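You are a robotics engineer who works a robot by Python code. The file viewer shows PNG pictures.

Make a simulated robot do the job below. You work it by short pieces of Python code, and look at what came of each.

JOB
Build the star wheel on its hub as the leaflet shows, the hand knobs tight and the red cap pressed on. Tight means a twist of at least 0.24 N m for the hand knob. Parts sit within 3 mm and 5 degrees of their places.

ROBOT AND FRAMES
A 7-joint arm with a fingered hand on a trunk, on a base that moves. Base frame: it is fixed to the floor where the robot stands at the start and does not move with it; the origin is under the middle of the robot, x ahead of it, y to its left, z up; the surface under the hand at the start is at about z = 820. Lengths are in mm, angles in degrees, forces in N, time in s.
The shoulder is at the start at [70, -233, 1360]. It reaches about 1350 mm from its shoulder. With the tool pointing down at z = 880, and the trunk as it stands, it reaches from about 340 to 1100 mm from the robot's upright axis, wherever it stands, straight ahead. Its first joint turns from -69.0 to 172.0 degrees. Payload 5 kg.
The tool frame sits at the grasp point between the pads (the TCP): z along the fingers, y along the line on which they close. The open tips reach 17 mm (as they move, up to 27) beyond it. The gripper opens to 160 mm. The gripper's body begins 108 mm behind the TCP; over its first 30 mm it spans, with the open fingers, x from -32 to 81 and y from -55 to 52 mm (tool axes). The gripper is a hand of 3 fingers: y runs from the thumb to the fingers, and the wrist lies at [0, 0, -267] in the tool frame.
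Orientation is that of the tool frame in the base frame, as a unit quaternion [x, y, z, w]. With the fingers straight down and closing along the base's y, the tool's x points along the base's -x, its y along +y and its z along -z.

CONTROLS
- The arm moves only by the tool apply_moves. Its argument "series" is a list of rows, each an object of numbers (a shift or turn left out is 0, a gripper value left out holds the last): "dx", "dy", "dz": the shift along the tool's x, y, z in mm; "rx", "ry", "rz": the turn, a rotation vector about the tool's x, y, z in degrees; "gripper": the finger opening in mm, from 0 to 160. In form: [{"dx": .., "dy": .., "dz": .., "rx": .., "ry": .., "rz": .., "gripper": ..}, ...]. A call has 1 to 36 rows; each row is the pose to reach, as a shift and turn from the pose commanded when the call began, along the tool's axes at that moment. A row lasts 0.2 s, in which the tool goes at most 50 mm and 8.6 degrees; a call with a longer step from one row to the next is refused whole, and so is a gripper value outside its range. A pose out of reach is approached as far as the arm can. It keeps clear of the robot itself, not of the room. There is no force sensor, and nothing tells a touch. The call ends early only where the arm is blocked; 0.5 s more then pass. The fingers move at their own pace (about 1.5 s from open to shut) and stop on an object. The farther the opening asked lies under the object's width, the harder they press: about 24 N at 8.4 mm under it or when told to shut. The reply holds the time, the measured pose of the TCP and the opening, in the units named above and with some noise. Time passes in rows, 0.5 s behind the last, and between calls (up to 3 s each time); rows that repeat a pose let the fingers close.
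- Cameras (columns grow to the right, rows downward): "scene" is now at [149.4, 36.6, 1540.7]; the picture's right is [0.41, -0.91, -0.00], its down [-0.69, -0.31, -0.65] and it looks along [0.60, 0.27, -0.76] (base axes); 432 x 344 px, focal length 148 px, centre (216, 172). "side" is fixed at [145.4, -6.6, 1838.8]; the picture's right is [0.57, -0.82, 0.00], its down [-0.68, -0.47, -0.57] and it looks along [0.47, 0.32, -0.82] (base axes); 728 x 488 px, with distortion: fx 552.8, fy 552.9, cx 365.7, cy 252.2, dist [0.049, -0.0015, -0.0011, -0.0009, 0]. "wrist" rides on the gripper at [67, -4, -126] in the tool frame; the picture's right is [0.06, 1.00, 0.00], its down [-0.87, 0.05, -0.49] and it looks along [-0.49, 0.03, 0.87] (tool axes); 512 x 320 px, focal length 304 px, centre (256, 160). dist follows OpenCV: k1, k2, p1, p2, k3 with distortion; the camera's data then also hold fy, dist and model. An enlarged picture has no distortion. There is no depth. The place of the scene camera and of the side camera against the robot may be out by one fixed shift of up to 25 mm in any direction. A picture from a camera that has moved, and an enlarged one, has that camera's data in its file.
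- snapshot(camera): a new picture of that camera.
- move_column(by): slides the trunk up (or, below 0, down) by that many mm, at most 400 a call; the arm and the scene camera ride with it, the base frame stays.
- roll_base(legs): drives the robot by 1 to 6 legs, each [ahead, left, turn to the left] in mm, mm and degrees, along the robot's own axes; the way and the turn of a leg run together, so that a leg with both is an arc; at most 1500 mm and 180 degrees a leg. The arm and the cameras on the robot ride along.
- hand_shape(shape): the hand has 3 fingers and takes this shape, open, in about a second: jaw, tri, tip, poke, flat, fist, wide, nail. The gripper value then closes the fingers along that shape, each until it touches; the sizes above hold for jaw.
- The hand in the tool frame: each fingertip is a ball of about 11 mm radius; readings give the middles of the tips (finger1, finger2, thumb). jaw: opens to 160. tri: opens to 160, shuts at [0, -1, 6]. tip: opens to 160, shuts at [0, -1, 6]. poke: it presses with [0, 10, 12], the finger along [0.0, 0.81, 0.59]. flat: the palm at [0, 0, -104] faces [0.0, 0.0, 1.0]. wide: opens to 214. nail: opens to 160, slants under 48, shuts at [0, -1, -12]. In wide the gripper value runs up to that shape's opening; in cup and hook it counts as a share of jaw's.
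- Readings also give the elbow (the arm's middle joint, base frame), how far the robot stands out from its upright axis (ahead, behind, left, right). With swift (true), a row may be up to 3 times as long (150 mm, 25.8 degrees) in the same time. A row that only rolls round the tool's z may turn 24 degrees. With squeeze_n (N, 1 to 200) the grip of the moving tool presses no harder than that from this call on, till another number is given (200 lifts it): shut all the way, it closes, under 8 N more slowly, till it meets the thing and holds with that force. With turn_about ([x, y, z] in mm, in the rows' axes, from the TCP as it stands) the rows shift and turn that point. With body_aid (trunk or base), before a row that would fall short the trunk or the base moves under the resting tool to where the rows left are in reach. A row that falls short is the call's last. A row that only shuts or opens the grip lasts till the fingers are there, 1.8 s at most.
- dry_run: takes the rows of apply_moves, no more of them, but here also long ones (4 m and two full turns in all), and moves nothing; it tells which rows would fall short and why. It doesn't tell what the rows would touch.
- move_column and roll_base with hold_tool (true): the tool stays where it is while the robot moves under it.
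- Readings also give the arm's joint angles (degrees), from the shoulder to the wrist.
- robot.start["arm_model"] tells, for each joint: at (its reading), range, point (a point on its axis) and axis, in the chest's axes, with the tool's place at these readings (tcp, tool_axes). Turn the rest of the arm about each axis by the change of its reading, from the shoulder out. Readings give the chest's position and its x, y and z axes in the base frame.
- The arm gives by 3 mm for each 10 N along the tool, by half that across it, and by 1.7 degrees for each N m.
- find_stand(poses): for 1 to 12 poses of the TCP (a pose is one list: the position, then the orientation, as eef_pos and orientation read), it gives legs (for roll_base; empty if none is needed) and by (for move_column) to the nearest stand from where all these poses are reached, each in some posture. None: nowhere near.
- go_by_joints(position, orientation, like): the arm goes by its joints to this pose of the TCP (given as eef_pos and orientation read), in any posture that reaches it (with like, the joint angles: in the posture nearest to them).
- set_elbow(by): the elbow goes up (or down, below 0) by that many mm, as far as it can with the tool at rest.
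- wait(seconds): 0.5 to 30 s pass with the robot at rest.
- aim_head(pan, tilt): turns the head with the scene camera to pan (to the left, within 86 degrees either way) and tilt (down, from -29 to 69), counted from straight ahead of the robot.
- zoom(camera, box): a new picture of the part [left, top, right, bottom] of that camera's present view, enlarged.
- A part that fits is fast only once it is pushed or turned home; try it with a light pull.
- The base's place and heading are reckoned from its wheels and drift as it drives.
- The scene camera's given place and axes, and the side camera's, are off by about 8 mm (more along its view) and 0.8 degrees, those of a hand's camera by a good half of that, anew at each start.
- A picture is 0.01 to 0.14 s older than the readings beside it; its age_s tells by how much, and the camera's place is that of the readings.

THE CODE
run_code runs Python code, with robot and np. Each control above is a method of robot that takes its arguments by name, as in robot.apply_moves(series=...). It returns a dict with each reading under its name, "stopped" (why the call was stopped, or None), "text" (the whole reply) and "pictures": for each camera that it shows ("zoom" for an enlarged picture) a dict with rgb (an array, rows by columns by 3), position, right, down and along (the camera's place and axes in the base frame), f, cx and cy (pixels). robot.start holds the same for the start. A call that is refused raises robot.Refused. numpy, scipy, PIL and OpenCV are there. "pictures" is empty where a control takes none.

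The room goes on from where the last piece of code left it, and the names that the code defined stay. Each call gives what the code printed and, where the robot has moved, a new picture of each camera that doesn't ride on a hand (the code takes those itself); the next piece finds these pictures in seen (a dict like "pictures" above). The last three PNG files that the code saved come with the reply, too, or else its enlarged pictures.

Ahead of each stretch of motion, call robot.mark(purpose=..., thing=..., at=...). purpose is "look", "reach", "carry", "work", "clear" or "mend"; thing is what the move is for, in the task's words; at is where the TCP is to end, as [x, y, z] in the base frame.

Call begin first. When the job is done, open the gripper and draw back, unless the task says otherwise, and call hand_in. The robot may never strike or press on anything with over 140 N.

Request:
begin()

```text
The code runs in /workdir/runs/start0.
clock: 0.0
eef_pos: [688.9, -88.9, 1192.7]
orientation: [-0.001, 1.0, 0.001, 0.0]
gripper_width: 159.8
shape: jaw
fingertips: [[14.9, 90.0, 6.7], [-15.2, 89.6, 6.9], [0.0, -92.4, 4.8]]
joint angles: [116.8, 30.3, -101.6, 111.5, -83.7, 22.0, 80.1]
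elbow: [523.2, -484.2, 1580.3]
trunk travel left (down, up): [-750.0, 190.0]
robot x, y, heading: [0.8, -0.9, -0.0]
stands out: [744.0, 280.0, 280.0, 573.0]
chest position: [5.4, -3.8, 1360.5]
chest axes: [[1.0, 0.0, -0.0046], [0.0, 1.0, 0.0032], [0.0046, -0.0032, 1.0]]
head pan, tilt: [24.2, 49.0]
at 0 s; pictures: scene, side
```

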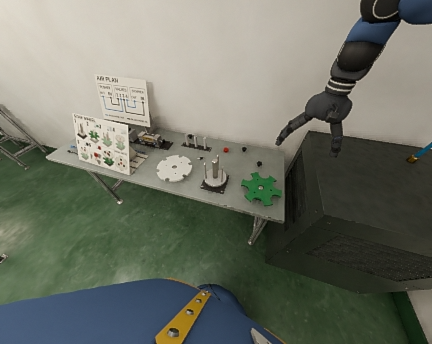

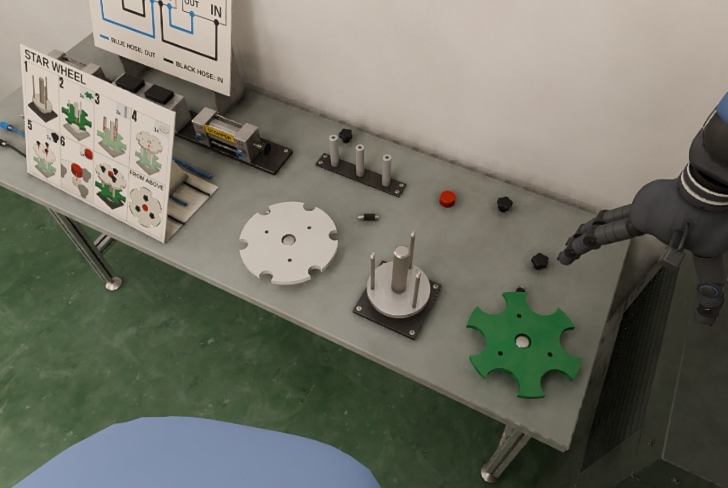

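```python
import numpy as np, json
from PIL import Image
print({k:v for k,v in robot.start.items() if k not in ('pictures',)})
def save(p,name): Image.fromarray(p['rgb']).save(name)
r=robot.zoom(camera='side',box=[10,35,190,250]); p=r['pictures']['zoom']; print(p['rgb'].shape,{k:v for k,v in p.items() if k!='rgb'}); save(p,'leaf.png')
r=robot.zoom(camera='side',box=[300,110,600,310]); p=r['pictures']['zoom']; save(p,'parts.png')
r=robot.zoom(camera='side',box=[340,210,620,410]); p=r['pictures']['zoom']; save(p,'parts2.png')
```

```text
{'stopped': None, 'text': 'clock: 0.0\neef_pos: [688.9, -88.9, 1192.7]\norientation: [-0.001, 1.0, 0.001, 0.0]\ngripper_width: 159.8\nshape: jaw\nfingertips: [[14.9, 90.0, 6.7], [-15.2, 89.6, 6.9], [0.0, -92.4, 4.8]]\njoint angles: [116.8, 30.3, -101.6, 111.5, -83.7, 22.0, 80.1]\nelbow: [523.2, -484.2, 1580.3]\ntrunk travel left (down, up): [-750.0, 190.0]\nrobot x, y, heading: [0.8, -0.9, -0.0]\nstands out: [744.0, 280.0, 280.0, 573.0]\nchest position: [5.4, -3.8, 1360.5]\nchest axes: [[1.0, 0.0, -0.0046], [0.0, 1.0, 0.0032], [0.0046, -0.0032, 1.0]]\nhead pan, tilt: [24.2, 49.0]', 'clock': 0.0, 'eef_pos': [688.9, -88.9, 1192.7], 'orientation': [-0.001, 1.0, 0.001, 0.0], 'gripper_width': 159.8, 'shape': 'jaw', 'fingertips': [[14.9, 90.0, 6.7], [-15.2, 89.6, 6.9], [0.0, -92.4, 4.8]], 'joint angles': [116.8, 30.3, -101.6, 111.5, -83.7, 22.0, 80.1], 'elbow': [523.2, -484.2, 1580.3], 'trunk travel left (down, up)': [-750.0, 190.0], 'robot x, y, heading': [0.8, -0.9, -0.0], 'stands out': [744.0, 280.0, 280.0, 573.0], 'chest position': [5.4, -3.8, 1360.5], 'chest axes': [[1.0, 0.0, -0.0046], [0.0, 1.0, 0.0032], [0.0046, -0.0032, 1.0]], 'head pan, tilt': [24.2, 49.0], 'arm_model': {'at': [116.79, 30.27, -101.56, 111.52, -83.74, 21.99, 80.13], 'range':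 [[-66.0, 170.0], [-23.0, 147.0], [-147.0, 147.0], [2.0, 144.0], [-84.0, 84.0], [-115.0, 115.0], [-172.0, 172.0]], 'point': [[63.8, -140.9, 1.3], [63.8, -228.9, 1.6], [193.4, -313.6, 68.0], [515.8, -479.4, 224.7], [639.9, -73.1, 194.9], [675.4, -79.6, 107.9], [675.9, -79.9, 52.9]], 'axis': [[0.0, -1.0, 0.0032], [0.4548, -0.0028, -0.8906], [0.7691, -0.5029, 0.3944], [-0.3557, 0.176, 0.9179], [0.9103, -0.1574, 0.3829], [0.1718, 0.9851, -0.0035], [0.0084, -0.005, -1.0]], 'slides': [False, False, False, False, False, False, False], 'tcp': [677.6, -81.0, -158.8], 'tool_axes': [[-1.0, 0.0003, -0.0084], [0.0003, 1.0, -0.005], [0.0084, -0.005, -1.0]]}}
(485, 728, 3) {'position': array([ 145.4,   -6.6, 1838.8]), 'right': array([ 0.5671, -0.8236,  0.    ]), 'down': array([-0.6784, -0.4671, -0.567 ]), 'along': array([ 0.467 ,  0.3216, -0.8237]), 'f': 1264.5, 'cx': 859.1, 'cy': 489.5, 'age_s': 0.066}
at 0 s; pictures: leaf.png, parts.png, parts2.png
```

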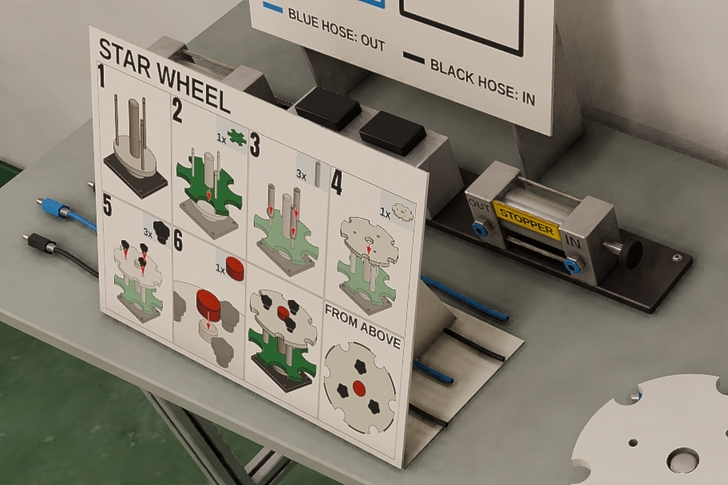

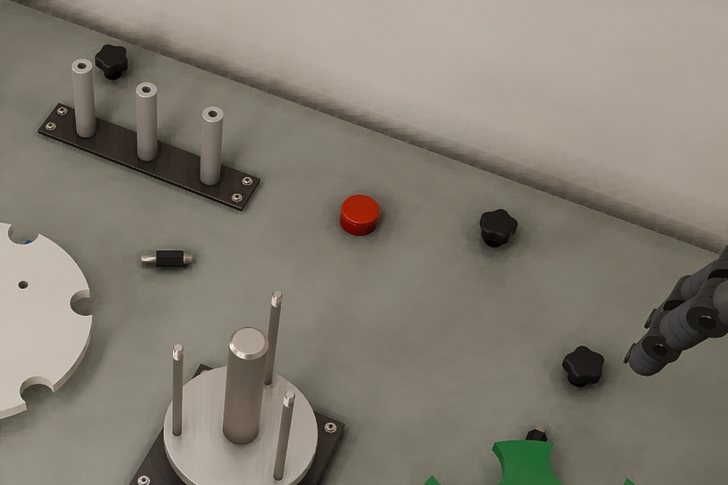

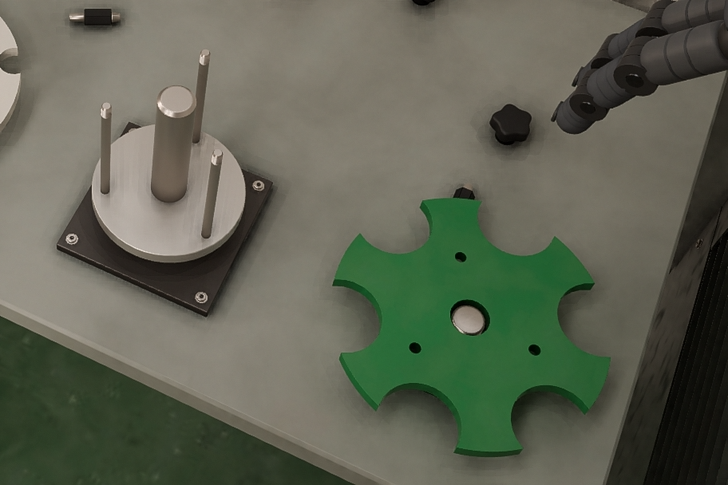

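```python
def zoom(cam,box,name=None):
    r=robot.zoom(camera=cam,box=box); p=r['pictures']['zoom']
    if name: save(p,name)
    return p
a=zoom('side',[18,55,108,135],'l1.png')
b=zoom('side',[90,85,180,185],'l2.png')
c=zoom('side',[18,115,108,215],'l3.png')
```

```text
at 0 s; pictures: l1.png, l2.png, l3.png
```

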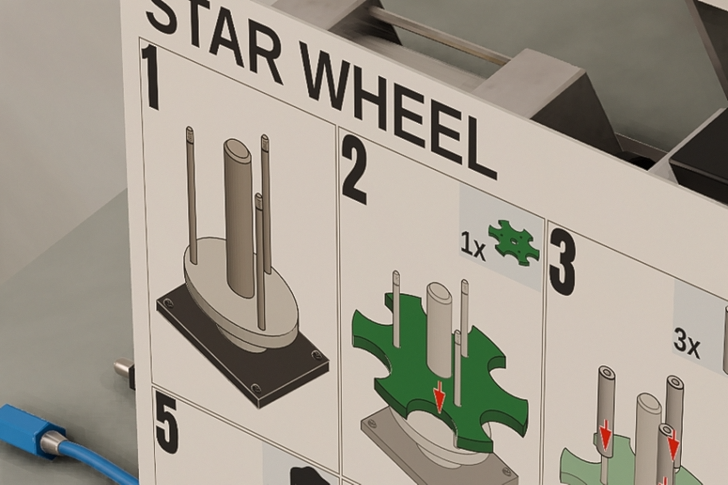

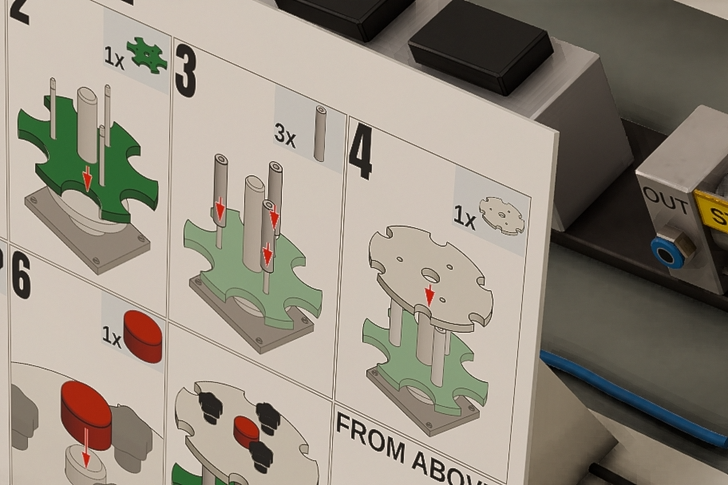

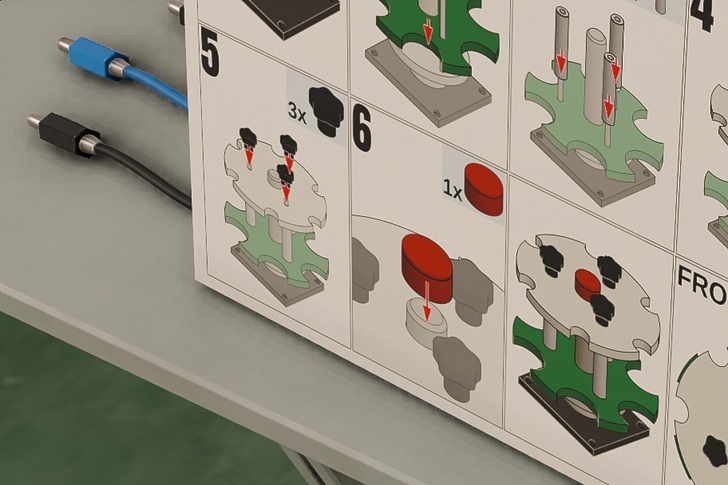

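```python
a=zoom('side',[88,150,178,240],'l1.png')
b=zoom('side',[225,185,355,295],'l2.png')
c=zoom('side',[340,220,460,345],'l3.png')
```

```text
at 0 s; pictures: l1.png, l2.png, l3.png
```

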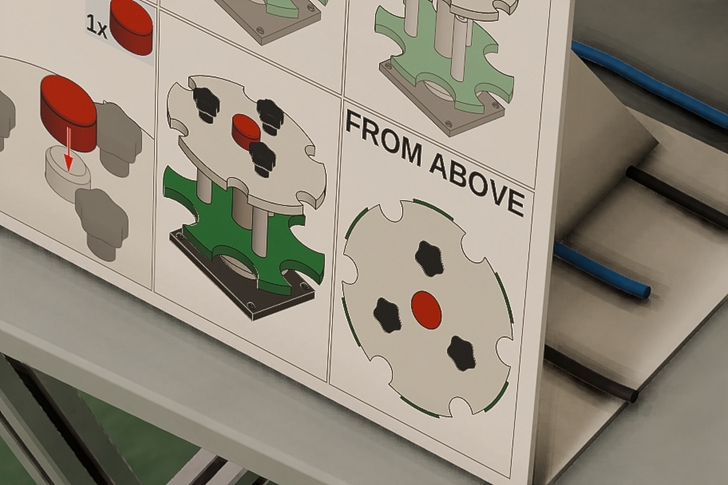

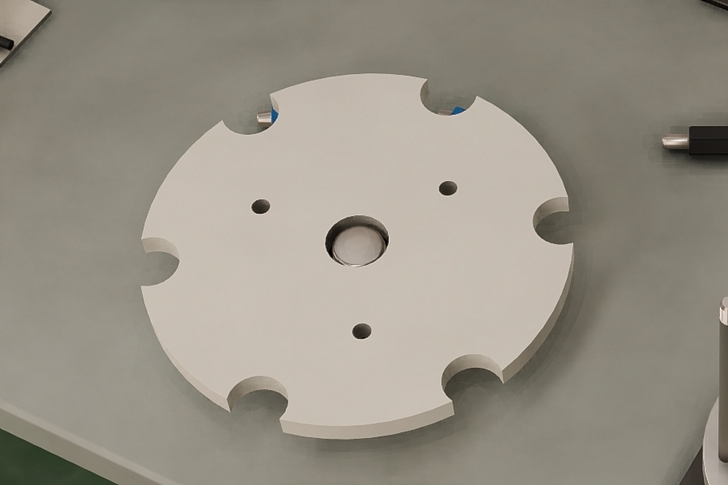

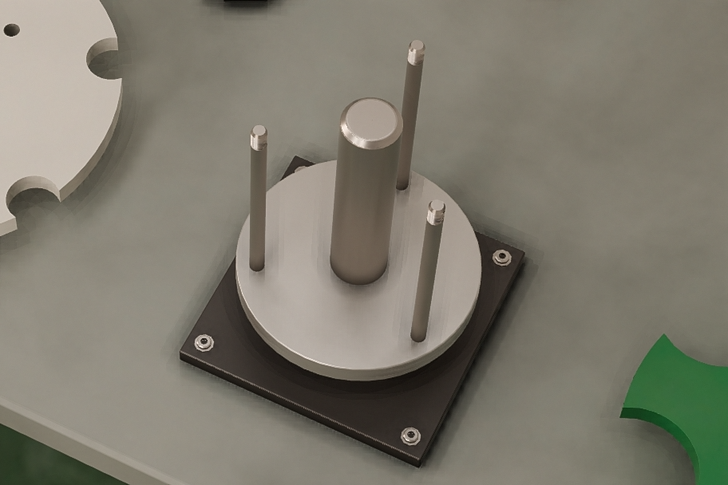

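```python
r=robot.snapshot(camera='wrist'); w0=r['pictures']['wrist']; save(w0,'w0.png'); print({k:v for k,v in w0.items() if k!='rgb'})
s1=zoom('scene',[150,120,294,230],'s1.png'); print({k:v for k,v in s1.items() if k!='rgb'}, s1['rgb'].shape)
g1=zoom('side',[455,280,595,405],'g1.png'); print({k:v for k,v in g1.items() if k!='rgb'})
print({k:v for k,v in robot.start['pictures']['side'].items() if k!='rgb'})
print({k:v for k,v in robot.start['pictures']['scene'].items() if k!='rgb'})
```

```text
{'position': array([ 621.7,  -92.3, 1318.8]), 'right': array([-6.280e-02,  9.981e-01,  1.000e-04]), 'down': array([0.8694, 0.0546, 0.4912]), 'along': array([ 0.4902,  0.0309, -0.8711]), 'f': 304.1, 'cx': 256.0, 'cy': 160.0, 'age_s': 0.029}
{'position': array([ 149.4,   36.6, 1540.7]), 'right': array([ 0.4102, -0.912 , -0.0048]), 'down': array([-0.691 , -0.3074, -0.6542]), 'along': array([ 0.5952,  0.2717, -0.7563]), 'f': 445.5, 'cx': 198.0, 'cy': 163.0, 'age_s': 0.035} (344, 432, 3)
{'position': array([ 145.4,   -6.6, 1838.8]), 'right': array([ 0.5671, -0.8236,  0.    ]), 'down': array([-0.6784, -0.4671, -0.567 ]), 'along': array([ 0.467 ,  0.3216, -0.8237]), 'f': 2154.3, 'cx': -253.1, 'cy': -107.9, 'age_s': 0.066}
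{'position': array([ 145.4,   -6.6, 1838.8]), 'right': array([ 0.5671, -0.8236,  0.    ]), 'down': array([-0.6784, -0.4671, -0.567 ]), 'along': array([ 0.467 ,  0.3216, -0.8237]), 'f': 552.8, 'cx': 365.7, 'cy': 252.2, 'fy': 552.9, 'dist': array([ 0.049 , -0.0015, -0.0011, -0.0009,  0.    ]), 'model': 'radial', 'age_s': 0.066}
{'position': array([ 149.4,   36.6, 1540.7]), 'right': array([ 0.4102, -0.912 , -0.0048]), 'down': array([-0.691 , -0.3074, -0.6542]), 'along': array([ 0.5952,  0.2717, -0.7563]), 'f': 148.5, 'cx': 216.0, 'cy': 172.0, 'age_s': 0.035}
at 0 s; pictures: w0.png, s1.png, g1.png
```

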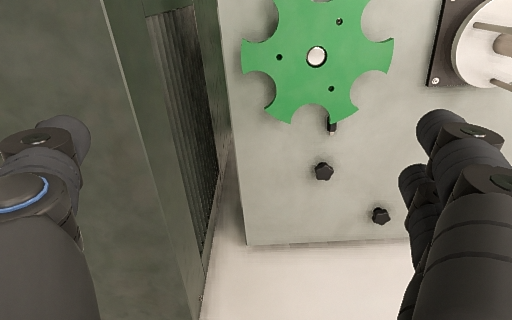

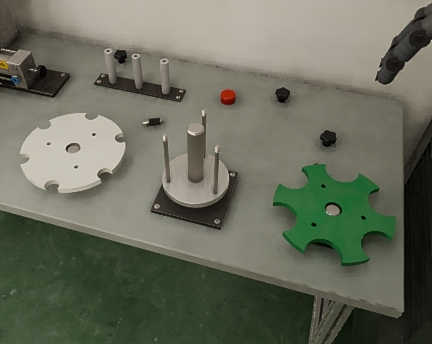

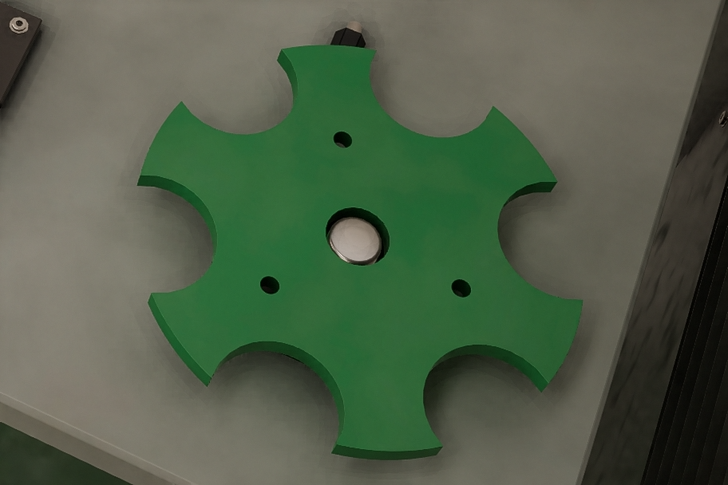

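```python
from scipy.spatial.transform import Rotation as Rot
import cv2
def ray(p,u,v):
    x=(u-p['cx'])/p['f']; y=(v-p['cy'])/p.get('fy',p['f'])
    if 'dist' in p:
        x,y=cv2.undistortPoints(np.array([[[u,v]]],float),np.array([[p['f'],0,p['cx']],[0,p.get('fy',p['f']),p['cy']],[0,0,1]]),np.array(p['dist']))[0,0]
    d=np.array(p['along'])+x*np.array(p['right'])+y*np.array(p['down'])
    return np.array(p['position'],float),d/np.linalg.norm(d)
def onz(p,u,v,z):
    o,d=ray(p,u,v); return o+d*(z-o[2])/d[2]
def proj(p,X):
    X=np.atleast_2d(X)-p['position']; z=X@p['along']
    return np.stack([p['cx']+p['f']*(X@p['right'])/z,p['cy']+p['f']*(X@p['down'])/z],-1)
def tri(*obs):
    A=np.zeros((3,3));b=np.zeros(3);rs=[]
    for p,u,v in obs:
        o,d=ray(p,u,v);M=np.eye(3)-np.outer(d,d);A+=M;b+=M@o;rs.append((o,M))
    X=np.linalg.solve(A,b)
    return X,[round(float(np.linalg.norm(M@(X-o))),1) for o,M in rs]
np.set_printoptions(precision=2,suppress=True,linewidth=160)
wg=zoom('wrist',[220,0,420,135],'wg.png')
wh=zoom('wrist',[392,0,512,100],'wh.png')
wk=zoom('wrist',[230,140,430,265],'wk.png')
for p in (wg,wh,wk): print(p['rgb'].shape,p['f'],p['cx'],p['cy'])
```

```text
(320, 512, 3) 720.9 104.3 379.3
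(320, 512, 3) 973.3 -307.2 512.0
(320, 512, 3) 778.6 66.6 51.2
at 0 s; pictures: wg.png, wh.png, wk.png
```

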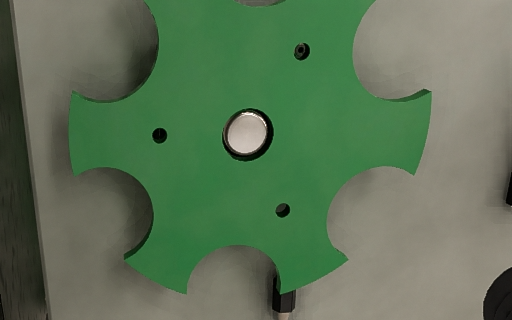

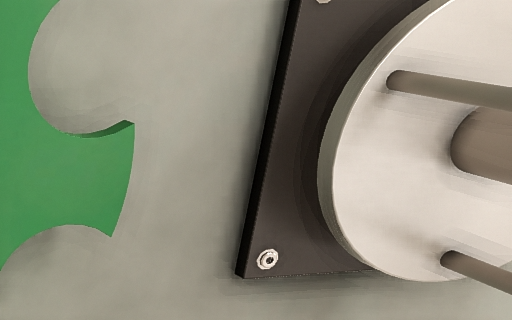

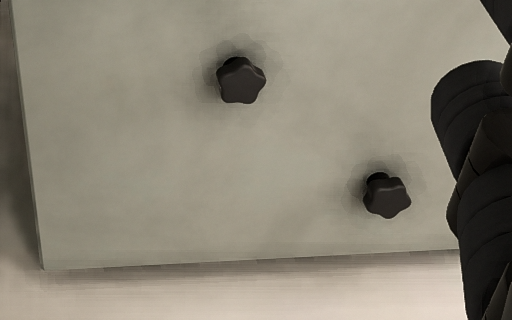

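```python
sg=zoom('scene',[236,164,288,210],'sg.png')
for n,a,b in [('-y',(159.5,135),(461,288)),('-x',(301.5,50.5),(270,285)),('+x',(282.5,210),(342.5,139.5)),('c',(247.5,134),(357.5,236))]:
    print(n,tri((wg,*a),(g1,*b)))
sk=zoom('side',[430,175,570,280],'sk.png')
sh=zoom('scene',[188,148,240,198],'sh.png')
```

```text
-y (array([708.78, -49.22, 850.92]), [3.2, 3.2])
-x (array([655.63,  29.48, 852.07]), [3.1, 3.1])
+x (array([752.42,  36.35, 847.53]), [2.4, 2.4])
c (array([705.1 ,   5.44, 850.73]), [3.0, 3.0])
at 0 s; pictures: sg.png, sk.png, sh.png
```

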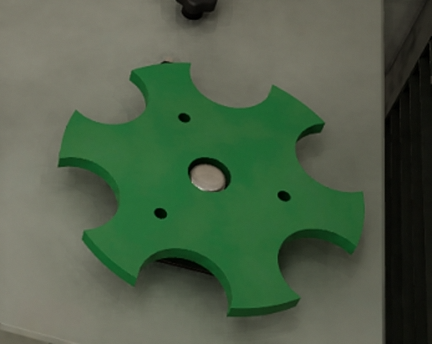

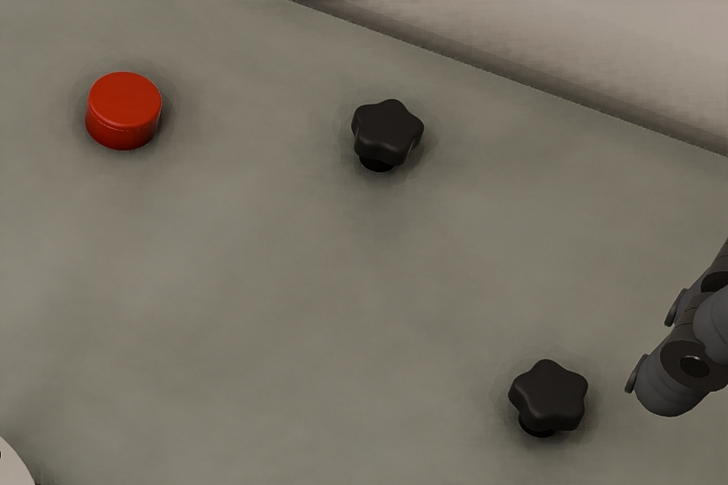

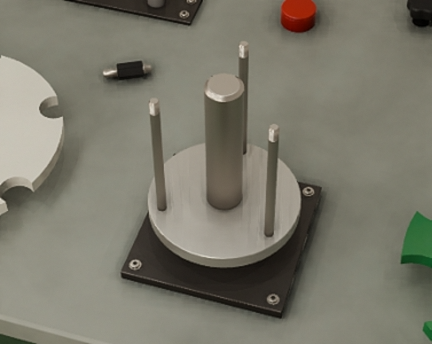

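```python
sp=zoom('side',[305,115,420,205],'sp.png')
hb=zoom('side',[340,220,460,345],'hb.png')
wp=zoom('side',[225,185,355,295])
sp2=zoom('scene',[172,124,224,166],'sp2.png')
```

```text
at 0 s; pictures: sp.png, hb.png, sp2.png
```

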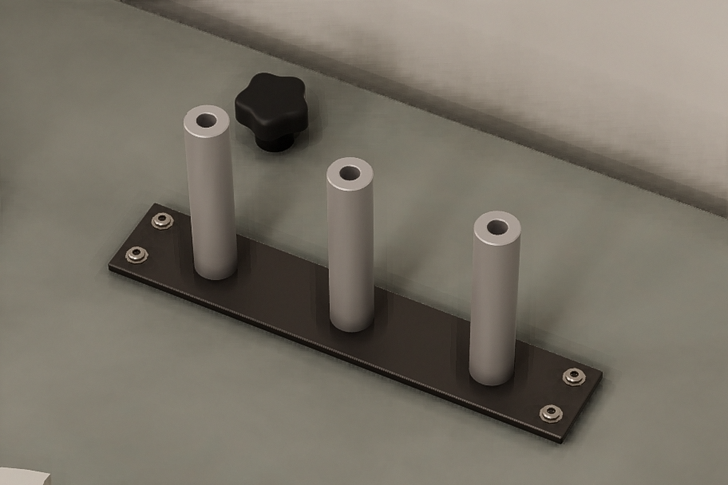

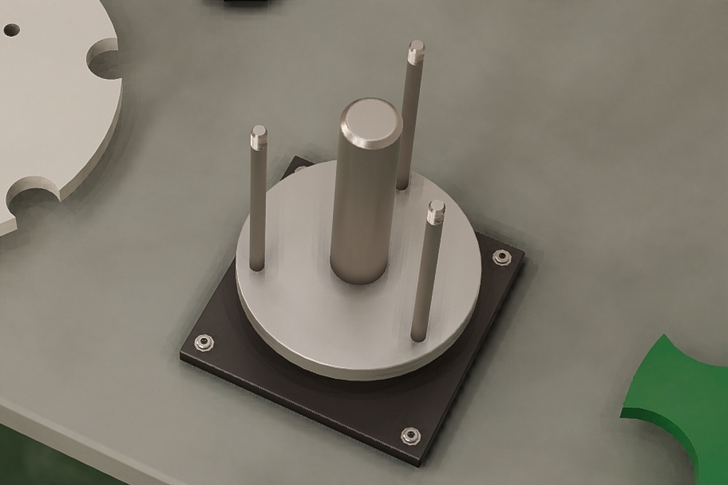

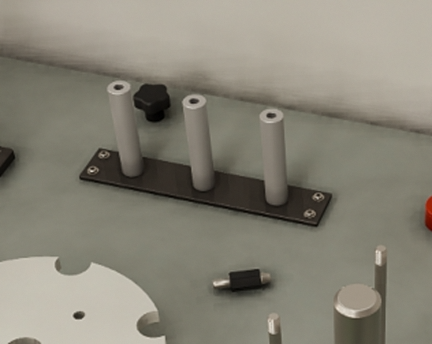

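```python
from scipy.optimize import least_squares
O=[]
def add(cam,p,d):
    for k,v in d.items(): O.append((cam,p,k,np.array(v,float)))
add('side',g1,{'g1':(461,288),'g2':(270,285),'g3':(342.5,139.5),'gc':(357.5,236)})
add('side',hb,{'b1':(204,342),'b2':(411,436),'b3':(502,257),'At':(259.5,130),'Bt':(436.5,205.5),'Ct':(417,45),'St':(372,120),'Ab':(257,267),'Bb':(418.5,338),'Cb':(402.5,186)})
add('side',sp,{'s3':(206,120),'s2':(350,173),'s1':(497.5,227),'r1':(162,219),'r2':(136,254.5),'r3':(574,376),'r4':(551,413),'k3':(271,100)})
add('side',sk,{'cap':(125,98),'k2':(387,126),'k1':(548,392)})
add('scene',sg,{'g1':(284,196),'g2':(160.5,213),'g3':(184,117.5),'gc':(210,175)})
add('scene',sh,{'b1':(135,264),'b2':(273,299),'b3':(308.5,191),'At':(153.5,101.5),'Bt':(274,127.5),'Ct':(244,45),'St':(224,86),'Ab':(161.5,208),'Bb':(269.5,234),'cap':(298.5,8)})
add('scene',sp2,{'s3':(119,87.5),'s2':(195,101),'s1':(271.5,116),'r1':(103.5,154.5),'r2':(93,170),'r3':(318,196.5),'r4':(310,213.5),'k3':(152,96)})
add('wrist',wg,{'g1':(159.5,135),'g2':(301.5,50.5),'g3':(282.5,210),'gc':(247.5,134)})
add('wrist',wh,{'b3':(268.5,259.5),'Bb':(397,81),'Cb':(451,261)})
add('wrist',wk,{'k1':(241,81),'k2':(387,198)})
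def corr(p,c):
    q=dict(p);R=Rot.from_rotvec(np.radians(c[3:6])).as_matrix()
    q['position']=np.array(p['position'])+c[:3]
    for k in('right','down','along'): q[k]=R@np.array(p[k])
    return q
names=sorted({o[2] for o in O})
X0=np.array([tri(*[(o[1],*o[3]) for o in O if o[2]==n])[0] for n in names])
def res(x):
    C={'side':x[0:6].copy(),'scene':x[6:12].copy(),'wrist':x[12:18].copy()}; sh_=x[18:21]
    C['side'][:3]+=sh_;C['scene'][:3]+=sh_
    X=dict(zip(names,x[21:].reshape(-1,3)))
    r=[(proj(corr(p,C[c]),X[k])[0]-uv)/0.8 for c,p,k,uv in O]
    r+=[x[0:3]/6,x[3:6]/.5,x[6:9]/6,x[9:12]/.5,x[12:15]/3,x[15:18]/.3,sh_/12]
    for grp in (['g1','g2','g3','gc'],['b1','b2','b3'],['At','Bt','Ct'],['Ab','Bb','Cb'],['s1','s2','s3'],['r1','r2','r3','r4'],['k1','k2','k3']):
        z=np.array([X[k][2] for k in grp]); r.append((z-z.mean())/0.3)
    for a in 'ABC': r.append((X[a+'t'][:2]-X[a+'b'][:2])/0.3)
    return np.concatenate(r)
s=least_squares(res,np.r_[np.zeros(21),X0.ravel()])
print(s.cost,s.x[:21])
P=dict(zip(names,s.x[21:].reshape(-1,3)))
for k in names: print(k,P[k])
C0={'side':s.x[0:6]+np.r_[s.x[18:21],0,0,0],'scene':s.x[6:12]+np.r_[s.x[18:21],0,0,0],'wrist':s.x[12:18]}
```

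```text
20.050853505567797 [-1.13 -1.02  6.3   0.02  0.69 -0.02  5.39 -1.19 -5.81  0.02 -0.19  0.15 -1.06  0.55 -0.12 -0.34 -0.53 -0.07 17.02 -8.8   1.96]
Ab [637.93 302.9  862.57]
At [638.13 302.76 991.32]
Bb [650.   209.98 862.47]
Bt [650.01 210.08 991.31]
Cb [723.89 266.73 862.79]
Ct [723.87 266.7  991.2 ]
St [672.96 260.65 992.84]
b1 [602.97 313.88 820.57]
b2 [618.55 192.24 820.57]
b3 [739.16 207.89 820.56]
cap [968.41 309.54 824.29]
g1 [708.56 -55.63 862.71]
g2 [657.03  21.94 862.76]
g3 [749.97  27.91 862.72]
gc [704.96  -2.06 862.76]
k1 [916.88  52.12 833.31]
k2 [1019.51  187.71  833.35]
k3 [994.37 629.01 833.32]
r1 [915.89 636.93 815.61]
r2 [891.12 633.34 815.63]
r3 [942.95 424.37 815.62]
r4 [918.78 421.1  815.62]
s1 [927.09 458.   905.55]
s2 [918.05 528.57 905.58]
s3 [908.83 599.63 905.57]
at 0 s; pictures: none, as the robot has not moved
```

```python
AM=robot.start['arm_model']
q0=np.array(AM['at']);RG=np.array(AM['range']);PT=np.array(AM['point']);AX=np.array(AM['axis']);AX/=np.linalg.norm(AX,axis=1)[:,None]
T0=np.array(AM['tcp']);R0=np.array(AM['tool_axes']).T
def fk(q,all=False):
    R=np.eye(3);t=np.zeros(3);pts=[]
    for i in range(7):
        pts.append(R@PT[i]+t)
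        Ri=Rot.from_rotvec(AX[i]*np.radians(q[i]-q0[i])).as_matrix()
        t=t+R@(PT[i]-Ri@PT[i]);R=R@Ri
    return (R@T0+t,R@R0,pts) if all else (R@T0+t,R@R0)
def Rdown(yaw):  # yaw: turn about base z from the start orientation; tool y points along base angle 90+yaw
    return Rot.from_euler('z',yaw,degrees=True).as_matrix()@np.diag([-1.,1,-1])
def ik(p,R,chest,qi=q0):
    def f(q):
        a,b=fk(q); return np.r_[a+chest-p,Rot.from_matrix(b@R.T).as_rotvec()*300,(q-qi)*0.01]
    s=least_squares(f,np.clip(qi,RG[:,0]+1,RG[:,1]-1),bounds=(RG[:,0],RG[:,1]))
    return s.x,np.linalg.norm(s.fun[:6])
wpc=corr(wp,C0['side'])
for n,uv in [('wc',(357,240)),('w1',(260.5,206)),('w2',(448,188)),('w3',(361.5,331))]: print(n,onz(wpc,*uv,862.7))
print('white rim',[np.linalg.norm(onz(wpc,*uv,862.7)-onz(wpc,357,240,862.7)) for uv in [(360,73),(142,238),(573,243),(282,419),(454,401),(180,266),(532,220)]])
g1c=corr(g1,C0['side'])
print('green rim',[np.linalg.norm(onz(g1c,*uv,862.7)-P['gc']) for uv in [(181,101),(139,176),(493,106),(557,181),(583,300),(442,446),(333,445),(498,230),(216,240),(440,138)]])
sdc=corr(robot.start['pictures']['side'],C0['side'])
print('wall',[onz(sdc,*uv,810) for uv in [(250,88),(400,143),(560,202)]],'near edge',[onz(sdc,*uv,810) for uv in [(200,270),(400,369),(566,445)]])
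tg={'green':([705,-2,856],33.6),'hubhi':([671,260,1010],7),'hublo':([671,260,868],7),'white':([670,505,856],0),'s3':([909,600,890],0),'k3':([994,629,828],0),'k2':([1020,188,828],0),'k1':([917,52,828],0)}
for ch in ([5,-4,1360],[105,296,1360],[155,296,1360],[155,346,1360],[155,296,1260]):
    print(ch)
    for k,(p,y) in tg.items():
        q,e=ik(np.array(p,float),Rdown(y),np.array(ch,float)); print('  ',k,q.round(0),round(e,1),(fk(q,True)[2][3]+ch).round(0))
print(robot.find_stand(poses=[list(p)+list(Rot.from_matrix(Rdown(y)).as_quat()) for p,y in tg.values()]))
```

```text
wc [637.19 523.55 862.7 ]
w1 [626.27 576.57 862.7 ]
w2 [687.84 505.93 862.7 ]
w3 [596.49 487.82 862.7 ]
white rim [np.float64(106.38925905034854), np.float64(106.69264840114873), np.float64(106.93332880687488), np.float64(106.69207595119495), np.float64(107.6184246053663), np.float64(87.16774670839483), np.float64(86.922718635044)]
green rim [np.float64(110.0369669825327), np.float64(110.39774712437494), np.float64(109.00210868451819), np.float64(109.15380180846635), np.float64(109.51332598260106), np.float64(109.23692604391876), np.float64(110.0608087534884), np.float64(70.10475145419875), np.float64(70.58370689925148), np.float64(74.34207790067693)]
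wall [array([1008.32,  969.54,  810.  ]), array([1065.54,  506.27,  810.  ]), array([1113.21,   84.23,  810.  ])] near edge [array([487.98, 661.52, 810.  ]), array([541.98, 172.08, 810.  ]), array([ 590.32, -153.02,  810.  ])]
[5, -4, 1360]
   green [  95.   18. -116.  101.  -65.    0.   48.] 0.0 [ 612. -377. 1396.]
   hubhi [ 102.   -4. -105.   89.  -74.   13.   87.] 0.0 [ 615. -153. 1472.]
   hublo [  93.   -6. -111.   85.  -69.    5.   84.] 0.0 [ 623. -138. 1376.]
   white [ 76. -23. -90.  56. -80. -13.  77.] 46.8 [ 557.   21. 1243.]
   s3 [ 79. -23. -88.  39. -63. -11.  56.] 163.4 [ 562.   21. 1268.]
   k3 [ 69. -23. -72.  32. -53. -29.  34.] 217.4 [ 542.   19. 1191.]
   k2 [  84.  -22. -147.   18.  -54.   47.   61.] 24.3 [ 575.   -1. 1277.]
   k1 [  91.    2. -120.   60.  -64.   16.   61.] 0.0 [ 632. -224. 1354.]
[105, 296, 1360]
   green [  97.   52. -120.  120.  -66.   -8.   32.] 0.0 [ 542. -353. 1392.]
   hubhi [ 103.   27. -105.  126.  -75.    5.   91.] 0.0 [ 674. -154. 1475.]
   hublo [  93.   25. -112.  121.  -70.   -8.   87.] 0.0 [ 693. -138. 1376.]
   white [  91.   -1. -109.  102.  -71.   -3.  102.] 0.0 [ 730.  108. 1357.]
   s3 [  94.  -15. -116.   58.  -69.   17.   75.] 0.0 [ 702.  246. 1382.]
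   k3 [  85.  -23. -117.   31.  -69.   18.   59.] 21.2 [ 669.  317. 1298.]
   k2 [  92.   16. -120.   68.  -63.   13.   54.] 0.0 [ 717.  -59. 1367.]
   k1 [  94.   34. -119.   89.  -63.    4.   55.] 0.0 [ 651. -222. 1379.]
[155, 296, 1360]
   green [  96.   54. -120.  126.  -67.  -11.   35.] 0.0 [ 573. -370. 1384.]
   hubhi [ 103.   26. -105.  132.  -75.    3.   97.] 0.0 [ 726. -150. 1475.]
   hublo [  92.   25. -112.  126.  -71.  -11.   93.] 0.0 [ 744. -135. 1368.]
   white [  90.   -1. -109.  108.  -72.   -5.  108.] 0.0 [ 779.  117. 1352.]
   s3 [  94.  -12. -112.   67.  -70.   12.   81.] 0.0 [ 760.  221. 1385.]
   k3 [  85.  -23. -115.   35.  -72.   16.   62.] 0.0 [ 719.  318. 1300.]
   k2 [  92.   20. -118.   78.  -64.    8.   59.] 0.0 [ 757.  -97. 1370.]
   k1 [  94.   38. -119.   97.  -64.    0.   58.] 0.0 [ 684. -250. 1378.]
[155, 346, 1360]
   green [  97.   60. -121.  125.  -67.  -10.   28.] 0.0 [ 530. -351. 1385.]
   hubhi [ 104.   32. -106.  134.  -76.    3.   94.] 0.0 [ 700. -153. 1474.]
   hublo [  92.   30. -113.  129.  -71.  -12.   89.] 0.0 [ 720. -138. 1370.]
   white [  90.    4. -109.  112.  -72.   -7.  108.] 0.0 [ 782.  118. 1353.]
   s3 [  94.   -7. -112.   74.  -70.   10.   82.] 0.0 [ 772.  218. 1388.]
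   k3 [  89.  -16. -121.   50.  -65.   19.   70.] 0.0 [ 748.  307. 1339.]
   k2 [  93.   24. -119.   79.  -63.    8.   56.] 0.0 [ 745.  -83. 1373.]
   k1 [  94.   41. -120.   96.  -63.    1.   54.] 0.0 [ 662. -230. 1380.]
[155, 296, 1260]
   green [ 104.   56. -115.  130.  -75.   -3.   38.] 0.0 [ 551. -382. 1330.]
   hubhi [111.  28. -99. 133. -78.  15.  98.] 0.0 [ 699. -162. 1447.]
   hublo [ 100.   26. -107.  131.  -74.   -1.   96.] 0.0 [ 734. -145. 1344.]
   white [  98.   -0. -103.  112.  -74.    2.  111.] 0.0 [ 776.  108. 1329.]
   s3 [ 101.  -11. -109.   70.  -74.   17.   82.] 0.0 [ 756.  211. 1351.]
   k3 [  96.  -21. -121.   46.  -69.   27.   71.] 0.0 [ 729.  302. 1299.]
   k2 [  99.   22. -116.   82.  -69.   11.   60.] 0.0 [ 748. -112. 1329.]
   k1 [ 100.   40. -116.  101.  -70.    5.   60.] 0.0 [ 668. -264. 1331.]
{'stopped': None, 'text': 'legs: [[300.0, 225.0, 0.0]]\nby: 0.0', 'legs': [[300.0, 225.0, 0.0]], 'by': 0.0, 'pictures': {}}
at 0 s; pictures: scene, side
```

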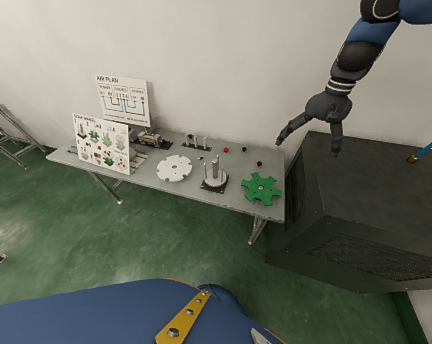

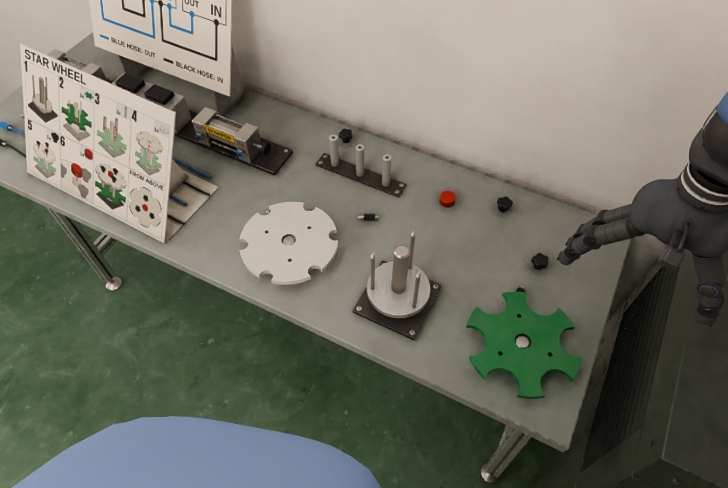

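```python
a=zoom('scene',[268,75,372,165],'a.png')
b=zoom('side',[540,150,728,340],'b.png')
c=zoom('scene',[230,120,432,300],'c.png')
```

```text
at 0 s; pictures: a.png, b.png, c.png
```

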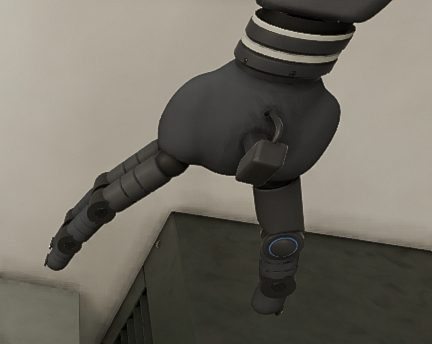

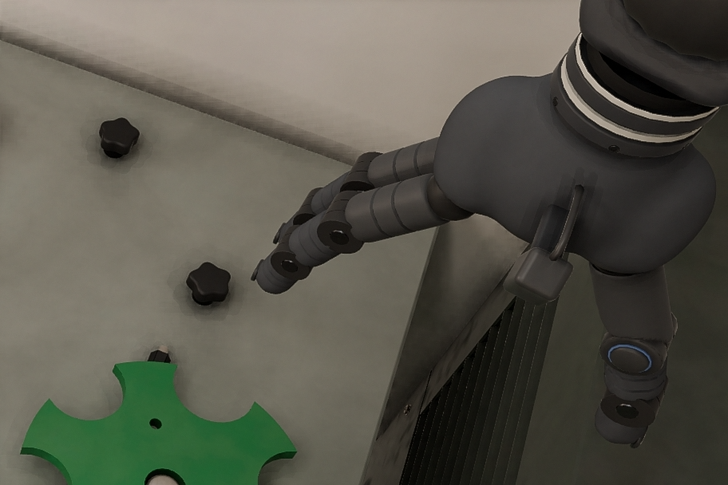

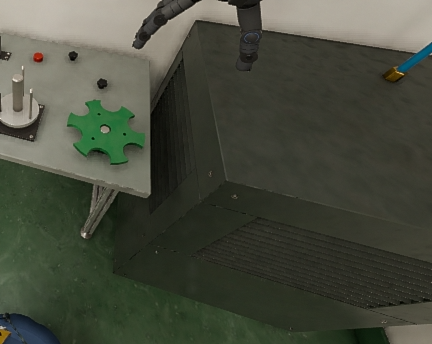

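```python
cc=corr(c,C0['scene'])
B=onz(cc,113,271,0);print('cab foot',B)
for z in (800,900,950,1000,1050): print(z,onz(cc,227,181,z),onz(cc,197,19,z))
print('table leg foot',onz(cc,86,236,0))
scc=corr(robot.start['pictures']['scene'],C0['scene']); print('left leg',onz(scc,120,202,0))
print('leaflet bottom right',onz(sdc,165,241,812),[onz(sdc,176,112,z) for z in (1000,1050,1100)])
print(onz(sdc,218,187,812))
ac=corr(a,C0['scene']); bc=corr(b,C0['side'])
# finger joints (x of near finger ~ 674)
def onx(p,u,v,x):
    o,d=ray(p,u,v); return o+d*(x-o[0])/d[0]
for uv in [(57,260),(66,245),(100,212),(170,165)]: print(onx(ac,*uv,674))
```

```text
cab foot [ 595.03 -259.15    0.  ]
800 [ 718.17 -349.11  800.  ] [1528.37 -244.13  800.  ]
900 [ 644.02 -298.12  900.  ] [1344.26 -207.39  900.  ]
950 [ 606.95 -272.62  950.  ] [1252.21 -189.01  950.  ]
1000 [ 569.87 -247.13 1000.  ] [1160.16 -170.64 1000.  ]
1050 [ 532.8  -221.63 1050.  ] [1068.11 -152.27 1050.  ]
table leg foot [ 692.6  -101.85    0.  ]
left leg [ 504.31 1416.9     0.  ]
leaflet bottom right [499.76 780.64 812.  ] [array([ 700.1 ,  870.28, 1000.  ]), array([ 668.3 ,  817.94, 1050.  ]), array([ 636.49,  765.6 , 1100.  ])]
[687.08 792.67 812.  ]
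[ 674.     -0.51 1188.43]
[ 674.     -3.18 1207.04]
[ 674.    -19.74 1247.67]
[ 674.    -54.74 1300.53]
at 0 s; pictures: none, as the robot has not moved
```

```python
robot.mark(purpose='reach',thing='green star plate',at=[829,251,1193])
r=robot.roll_base(legs=[[140,340,0]]); print(r['text'])
last=r
rs=robot.snapshot(camera='wrist'); w1=rs['pictures']['wrist']; save(w1,'w1.png'); print(rs.keys()); print(rs['text'])
```

```text
clock: 2.2
eef_pos: [828.0, 249.3, 1192.7]
orientation: [0.001, 1.0, 0.0, -0.001]
gripper_width: 159.9
shape: jaw
fingertips: [[15.5, 89.8, 6.4], [-14.4, 90.2, 6.1], [0.0, -92.4, 4.8]]
joint angles: [116.8, 30.6, -101.5, 111.8, -83.8, 22.0, 80.1]
elbow: [662.1, -149.9, 1581.6]
trunk travel left (down, up): [-750.0, 190.0]
robot x, y, heading: [140.0, 340.2, -0.2]
stands out: [744.0, 280.0, 280.0, 572.0]
chest position: [147.1, 338.9, 1359.1]
chest axes: [[1.0, -0.0042, -0.0059], [0.0042, 1.0, 0.0], [0.0059, 0.0, 1.0]]
head pan, tilt: [24.2, 49.0]
dict_keys(['stopped', 'text', 'taken', 'pictures'])
taken
at 2 s; pictures: scene, side, w1.png
```

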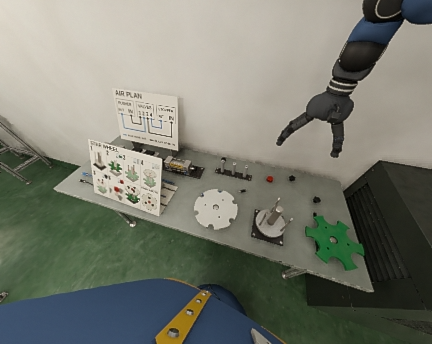

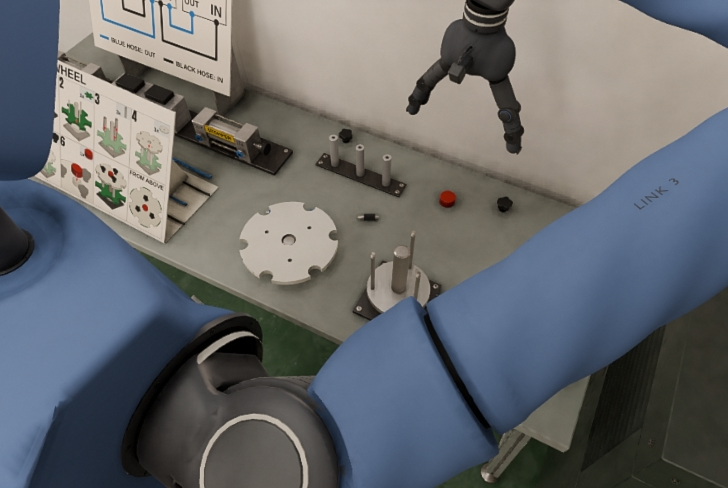

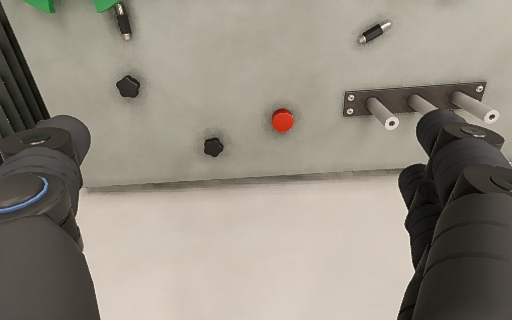

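```python
for i in range(6):
    p=robot.snapshot(camera='wrist')['pictures']['wrist']; print(p['position'],np.array(p['along'])*100,np.array(p['right'])*100)
w1a=zoom('wrist',[335,60,512,150],'a.png')
w1b=zoom('wrist',[100,55,310,175],'b.png')
s2h=zoom('scene',[238,190,310,248],'c.png')
```

```text
[ 762.4  244.6 1319.1] [ 48.92   2.82 -87.17] [-5.84 99.83 -0.04]
[ 762.4  244.6 1319.1] [ 48.92   2.82 -87.17] [-5.84 99.83 -0.04]
[ 762.4  244.6 1319.1] [ 48.92   2.82 -87.17] [-5.84 99.83 -0.04]
[ 762.4  244.6 1319.1] [ 48.92   2.82 -87.17] [-5.84 99.83 -0.04]
[ 762.4  244.6 1319.1] [ 48.92   2.82 -87.17] [-5.84 99.83 -0.04]
[ 762.4  244.6 1319.1] [ 48.92   2.82 -87.17] [-5.84 99.83 -0.04]
at 2 s; pictures: a.png, b.png, c.png
```

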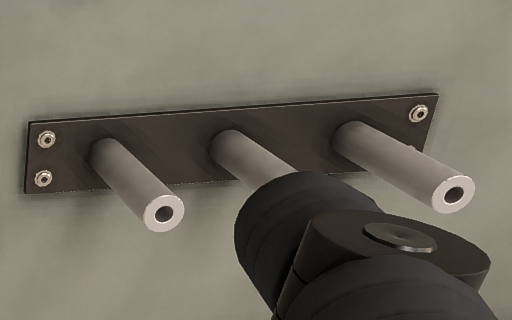

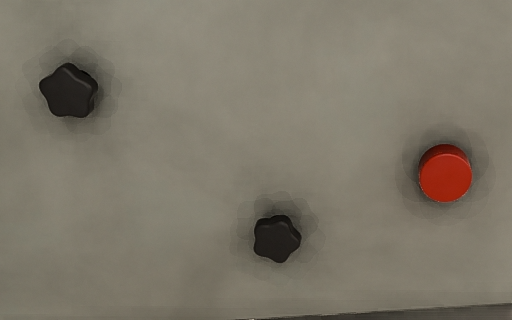

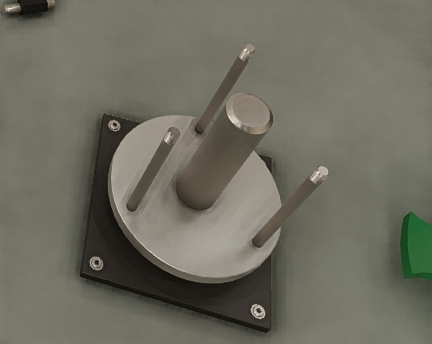

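```python
OB=[]   # (cam, stand, picture data, name, uv, sigma)
def meta(p): return {k:(np.array(v,float) if k in('position','right','down','along') else v) for k,v in p.items() if k!='rgb'}
def addo(cam,st,p,d,sig=0.8):
    for k,v in d.items(): OB.append((cam,st,meta(p),k,np.array(v,float),sig))
for c_,p,k,uv in O: addo(c_,0,p,{k:uv},2.0 if k[0]=='k' or k=='cap' or k[1:]=='b' else 0.8)
addo('wrist',1,w1a,{'r4':(46,139.5),'r3':(43,179),'r2':(418.5,113.5),'s1':(163.5,213.5),'s3':(453.5,194.5)})
addo('wrist',1,w1b,{'k1':(68,92),'k2':(276.5,240),'cap':(445.5,177)},1.5)
addo('scene',1,s2h,{'b4':(114,125.5),'b1':(96.5,263),'b2':(258,311),'At':(173.5,131.5),'Ct':(250,48),'Bt':(323,171),'St':(250,111)})
addo('scene',1,s2h,{'Ab':(133,206),'Cb':(199,130),'Bb':(258,242)},2)
def camfix(p,c,D=None):
    B=np.stack([p['right'],p['down'],p['along']],1).astype(float)
    pos=np.array(p['position'],float)+B@c[:3]; B=B@Rot.from_rotvec(np.radians(c[3:6])).as_matrix()
    if D is not None:
        Rz=Rot.from_euler('z',D[2],degrees=True).as_matrix(); pos=Rz@pos+[D[0],D[1],0]; B=Rz@B
    q={k:v for k,v in p.items() if k!='rgb'}; q['position']=pos;q['right'],q['down'],q['along']=B.T
    return q
def unpack(x): return {'side':x[0:6],'scene':x[6:12],'wrist':x[12:18],'shift':x[18:21],'D':x[21:24]}
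def fix(cam,p,st=1,C=None):
    C=C or CAL
    q=camfix(p,C[cam],C['D'] if (st==0 or cam=='side') else None)
    if cam!='wrist': q['position']=q['position']+C['shift']
    return q
GROUPS=[['g1','g2','g3','gc'],['b1','b2','b3','b4'],['At','Bt','Ct'],['Ab','Bb','Cb'],['s1','s2','s3'],['r1','r2','r3','r4'],['k1','k2','k3'],['w1','w2','w3','wc']]
EXTRA=[]
def BA(verbose=True):
    global CAL,P,xcal
    names=sorted({o[3] for o in OB})
    X0=np.array([P.get(n,np.array([700,300,860.])) for n in names])
    pics={}
    for o in OB: pics.setdefault((o[0],o[1],tuple(o[2]['position']),o[2]['f'],o[2]['cx'],o[2]['cy']),[]).append(o)
    pics=[(l[0][0],l[0][1],l[0][2],[names.index(o[3]) for o in l],np.array([o[4] for o in l]),np.array([o[5] for o in l]),l) for l in pics.values()]
    def res(x):
        C=unpack(x);XX=x[24:].reshape(-1,3);X=dict(zip(names,XX))
        r=[((proj(fix(c,p,st,C),XX[idx])-uv)/sg_[:,None]).ravel() for c,st,p,idx,uv,sg_,l in pics]
        r+=[x[0:3]/[4,4,8],x[3:6]/.5,x[6:9]/[4,4,8],x[9:12]/.5,x[12:15]/[2.5,2.5,4],x[15:18]/.3,x[18:21]/12,x[21:24]/[6,6,.5]]
        for grp in GROUPS:
            z=np.array([X[k][2] for k in grp if k in X])
            if len(z): r.append((z-z.mean())/0.2)
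        for a in 'ABC': r.append((X[a+'t'][:2]-X[a+'b'][:2])/0.2)
        for f in EXTRA: r.append(np.atleast_1d(f(X,C)))
        return np.concatenate(r)
    s=least_squares(res,np.r_[xcal,X0.ravel()],loss='soft_l1',f_scale=2)
    xcal=s.x[:24];CAL=unpack(xcal);P=dict(zip(names,s.x[24:].reshape(-1,3)))
    cov=np.linalg.inv(s.jac.T@s.jac);sd=np.sqrt(np.diag(cov))
    if verbose:
        print('cost',s.cost,'n',len(s.fun));
        for k,v in CAL.items(): print(k,v,unpack(sd)[k])
        for i,k in enumerate(names): print(k,P[k],sd[24+3*i:27+3*i])
        for c,st,p,idx,uv,sg_,l in pics:
            e=proj(fix(c,p,st),s.x[24:].reshape(-1,3)[idx])-uv
            bad=[(o[3],ee.round(1).tolist()) for o,ee in zip(l,e) if np.linalg.norm(ee)>2.2*o[5]]
            if bad: print(c,st,bad)
xcal=np.zeros(24);BA()
def circ(pts):
    pts=np.array(pts)[:,:2];A=np.c_[2*pts,np.ones(len(pts))];s=np.linalg.lstsq(A,(pts**2).sum(1),rcond=None)[0];return s[:2],np.sqrt(s[2]+s[0]**2+s[1]**2)
f_=fix('wrist',wg,0); z=P['gc'][2]
c_,r_=circ([onz(f_,*uv,z) for uv in [(187,293),(196,265),(237,245),(272,264),(281,293)]]);print('green pocket',np.linalg.norm(c_-P['gc'][:2]),r_)
c_,r_=circ([onz(f_,*uv,z) for uv in [(74,176),(105,168),(140,182),(153,215),(124,259)]]);print('green pocket',np.linalg.norm(c_-P['gc'][:2]),r_)
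f_=fix('side',wp,0)
c_,r_=circ([onz(f_,*uv,z) for uv in [(142,238),(165,240),(180,262),(170,280),(141,286)]]);print('white pocket',np.linalg.norm(c_-onz(f_,357,240,z)[:2]),r_,np.linalg.norm(onz(f_,142,238,z)-onz(f_,141,286,z)))
```

```text
cost 13.125096286836143 n 202
side [-1.27 -0.35 -4.02 -0.34 -0.25  0.08] [3.06 3.04 6.31 0.17 0.19 0.21]
scene [ 2.84 -0.35  8.1   0.38 -0.04 -0.32] [3.07 3.03 5.73 0.18 0.19 0.2 ]
wrist [ 0.41 -0.47 -0.82 -0.25 -0.09  0.09] [2.47 2.48 3.9  0.26 0.19 0.21]
shift [16.01 -9.36 -1.1 ] [7.5  4.88 6.73]
D [-2.13 -2.98 -0.19] [2.46 4.54 0.11]
Ab [634.99 296.68 867.51] [3.87 2.97 7.25]
At [635.01 296.7  993.62] [3.86 2.96 6.01]
Bb [646.6  204.71 867.52] [3.84 2.96 7.25]
Bt [646.61 204.72 993.65] [3.84 2.95 6.01]
Cb [720.2  260.93 867.54] [3.66 2.86 7.25]
Ct [720.2  260.91 993.61] [3.66 2.85 6.01]
St [668.24 254.25 997.04] [3.8  2.88 6.01]
b1 [599.22 306.71 826.82] [4.06 3.07 7.74]
b2 [614.62 186.44 826.8 ] [4.02 3.08 7.74]
b3 [734.62 202.   826.81] [3.75 2.97 7.74]
b4 [718.48 322.59 826.81] [3.79 3.09 7.74]
cap [959.93 301.57 833.39] [5.22 3.2  8.33]
g1 [703.52 -59.12 868.36] [3.85 4.87 7.36]
g2 [652.67  17.83 868.36] [3.87 4.14 7.36]
g3 [744.83  23.51 868.35] [3.72 4.07 7.36]
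gc [700.12  -6.06 868.37] [3.77 4.34 7.36]
k1 [912.16  47.23 837.25] [4.43 4.01 7.74]
k2 [1014.66  182.24  837.24] [5.34 3.29 7.74]
k3 [990.67 620.83 837.24] [5.59 6.04 7.74]
r1 [912.66 628.74 819.41] [4.71 5.78 7.8 ]
r2 [887.94 625.18 819.42] [4.51 5.73 7.8 ]
r3 [939.48 417.49 819.4 ] [4.7  3.68 7.8 ]
r4 [915.3  414.19 819.41] [4.51 3.64 7.8 ]
s1 [921.94 450.16 910.21] [4.3  3.9  6.85]
s2 [913.07 520.21 910.22] [4.33 4.6  6.85]
s3 [903.89 590.63 910.21] [4.3  5.33 6.85]
green pocket 101.53335603867274 31.585311768167813
green pocket 100.48695858179353 31.358695498634596
white pocket 100.78748815103562 14.884851833812178 28.721539781054002
at 2 s; pictures: none, as the robot has not moved
```

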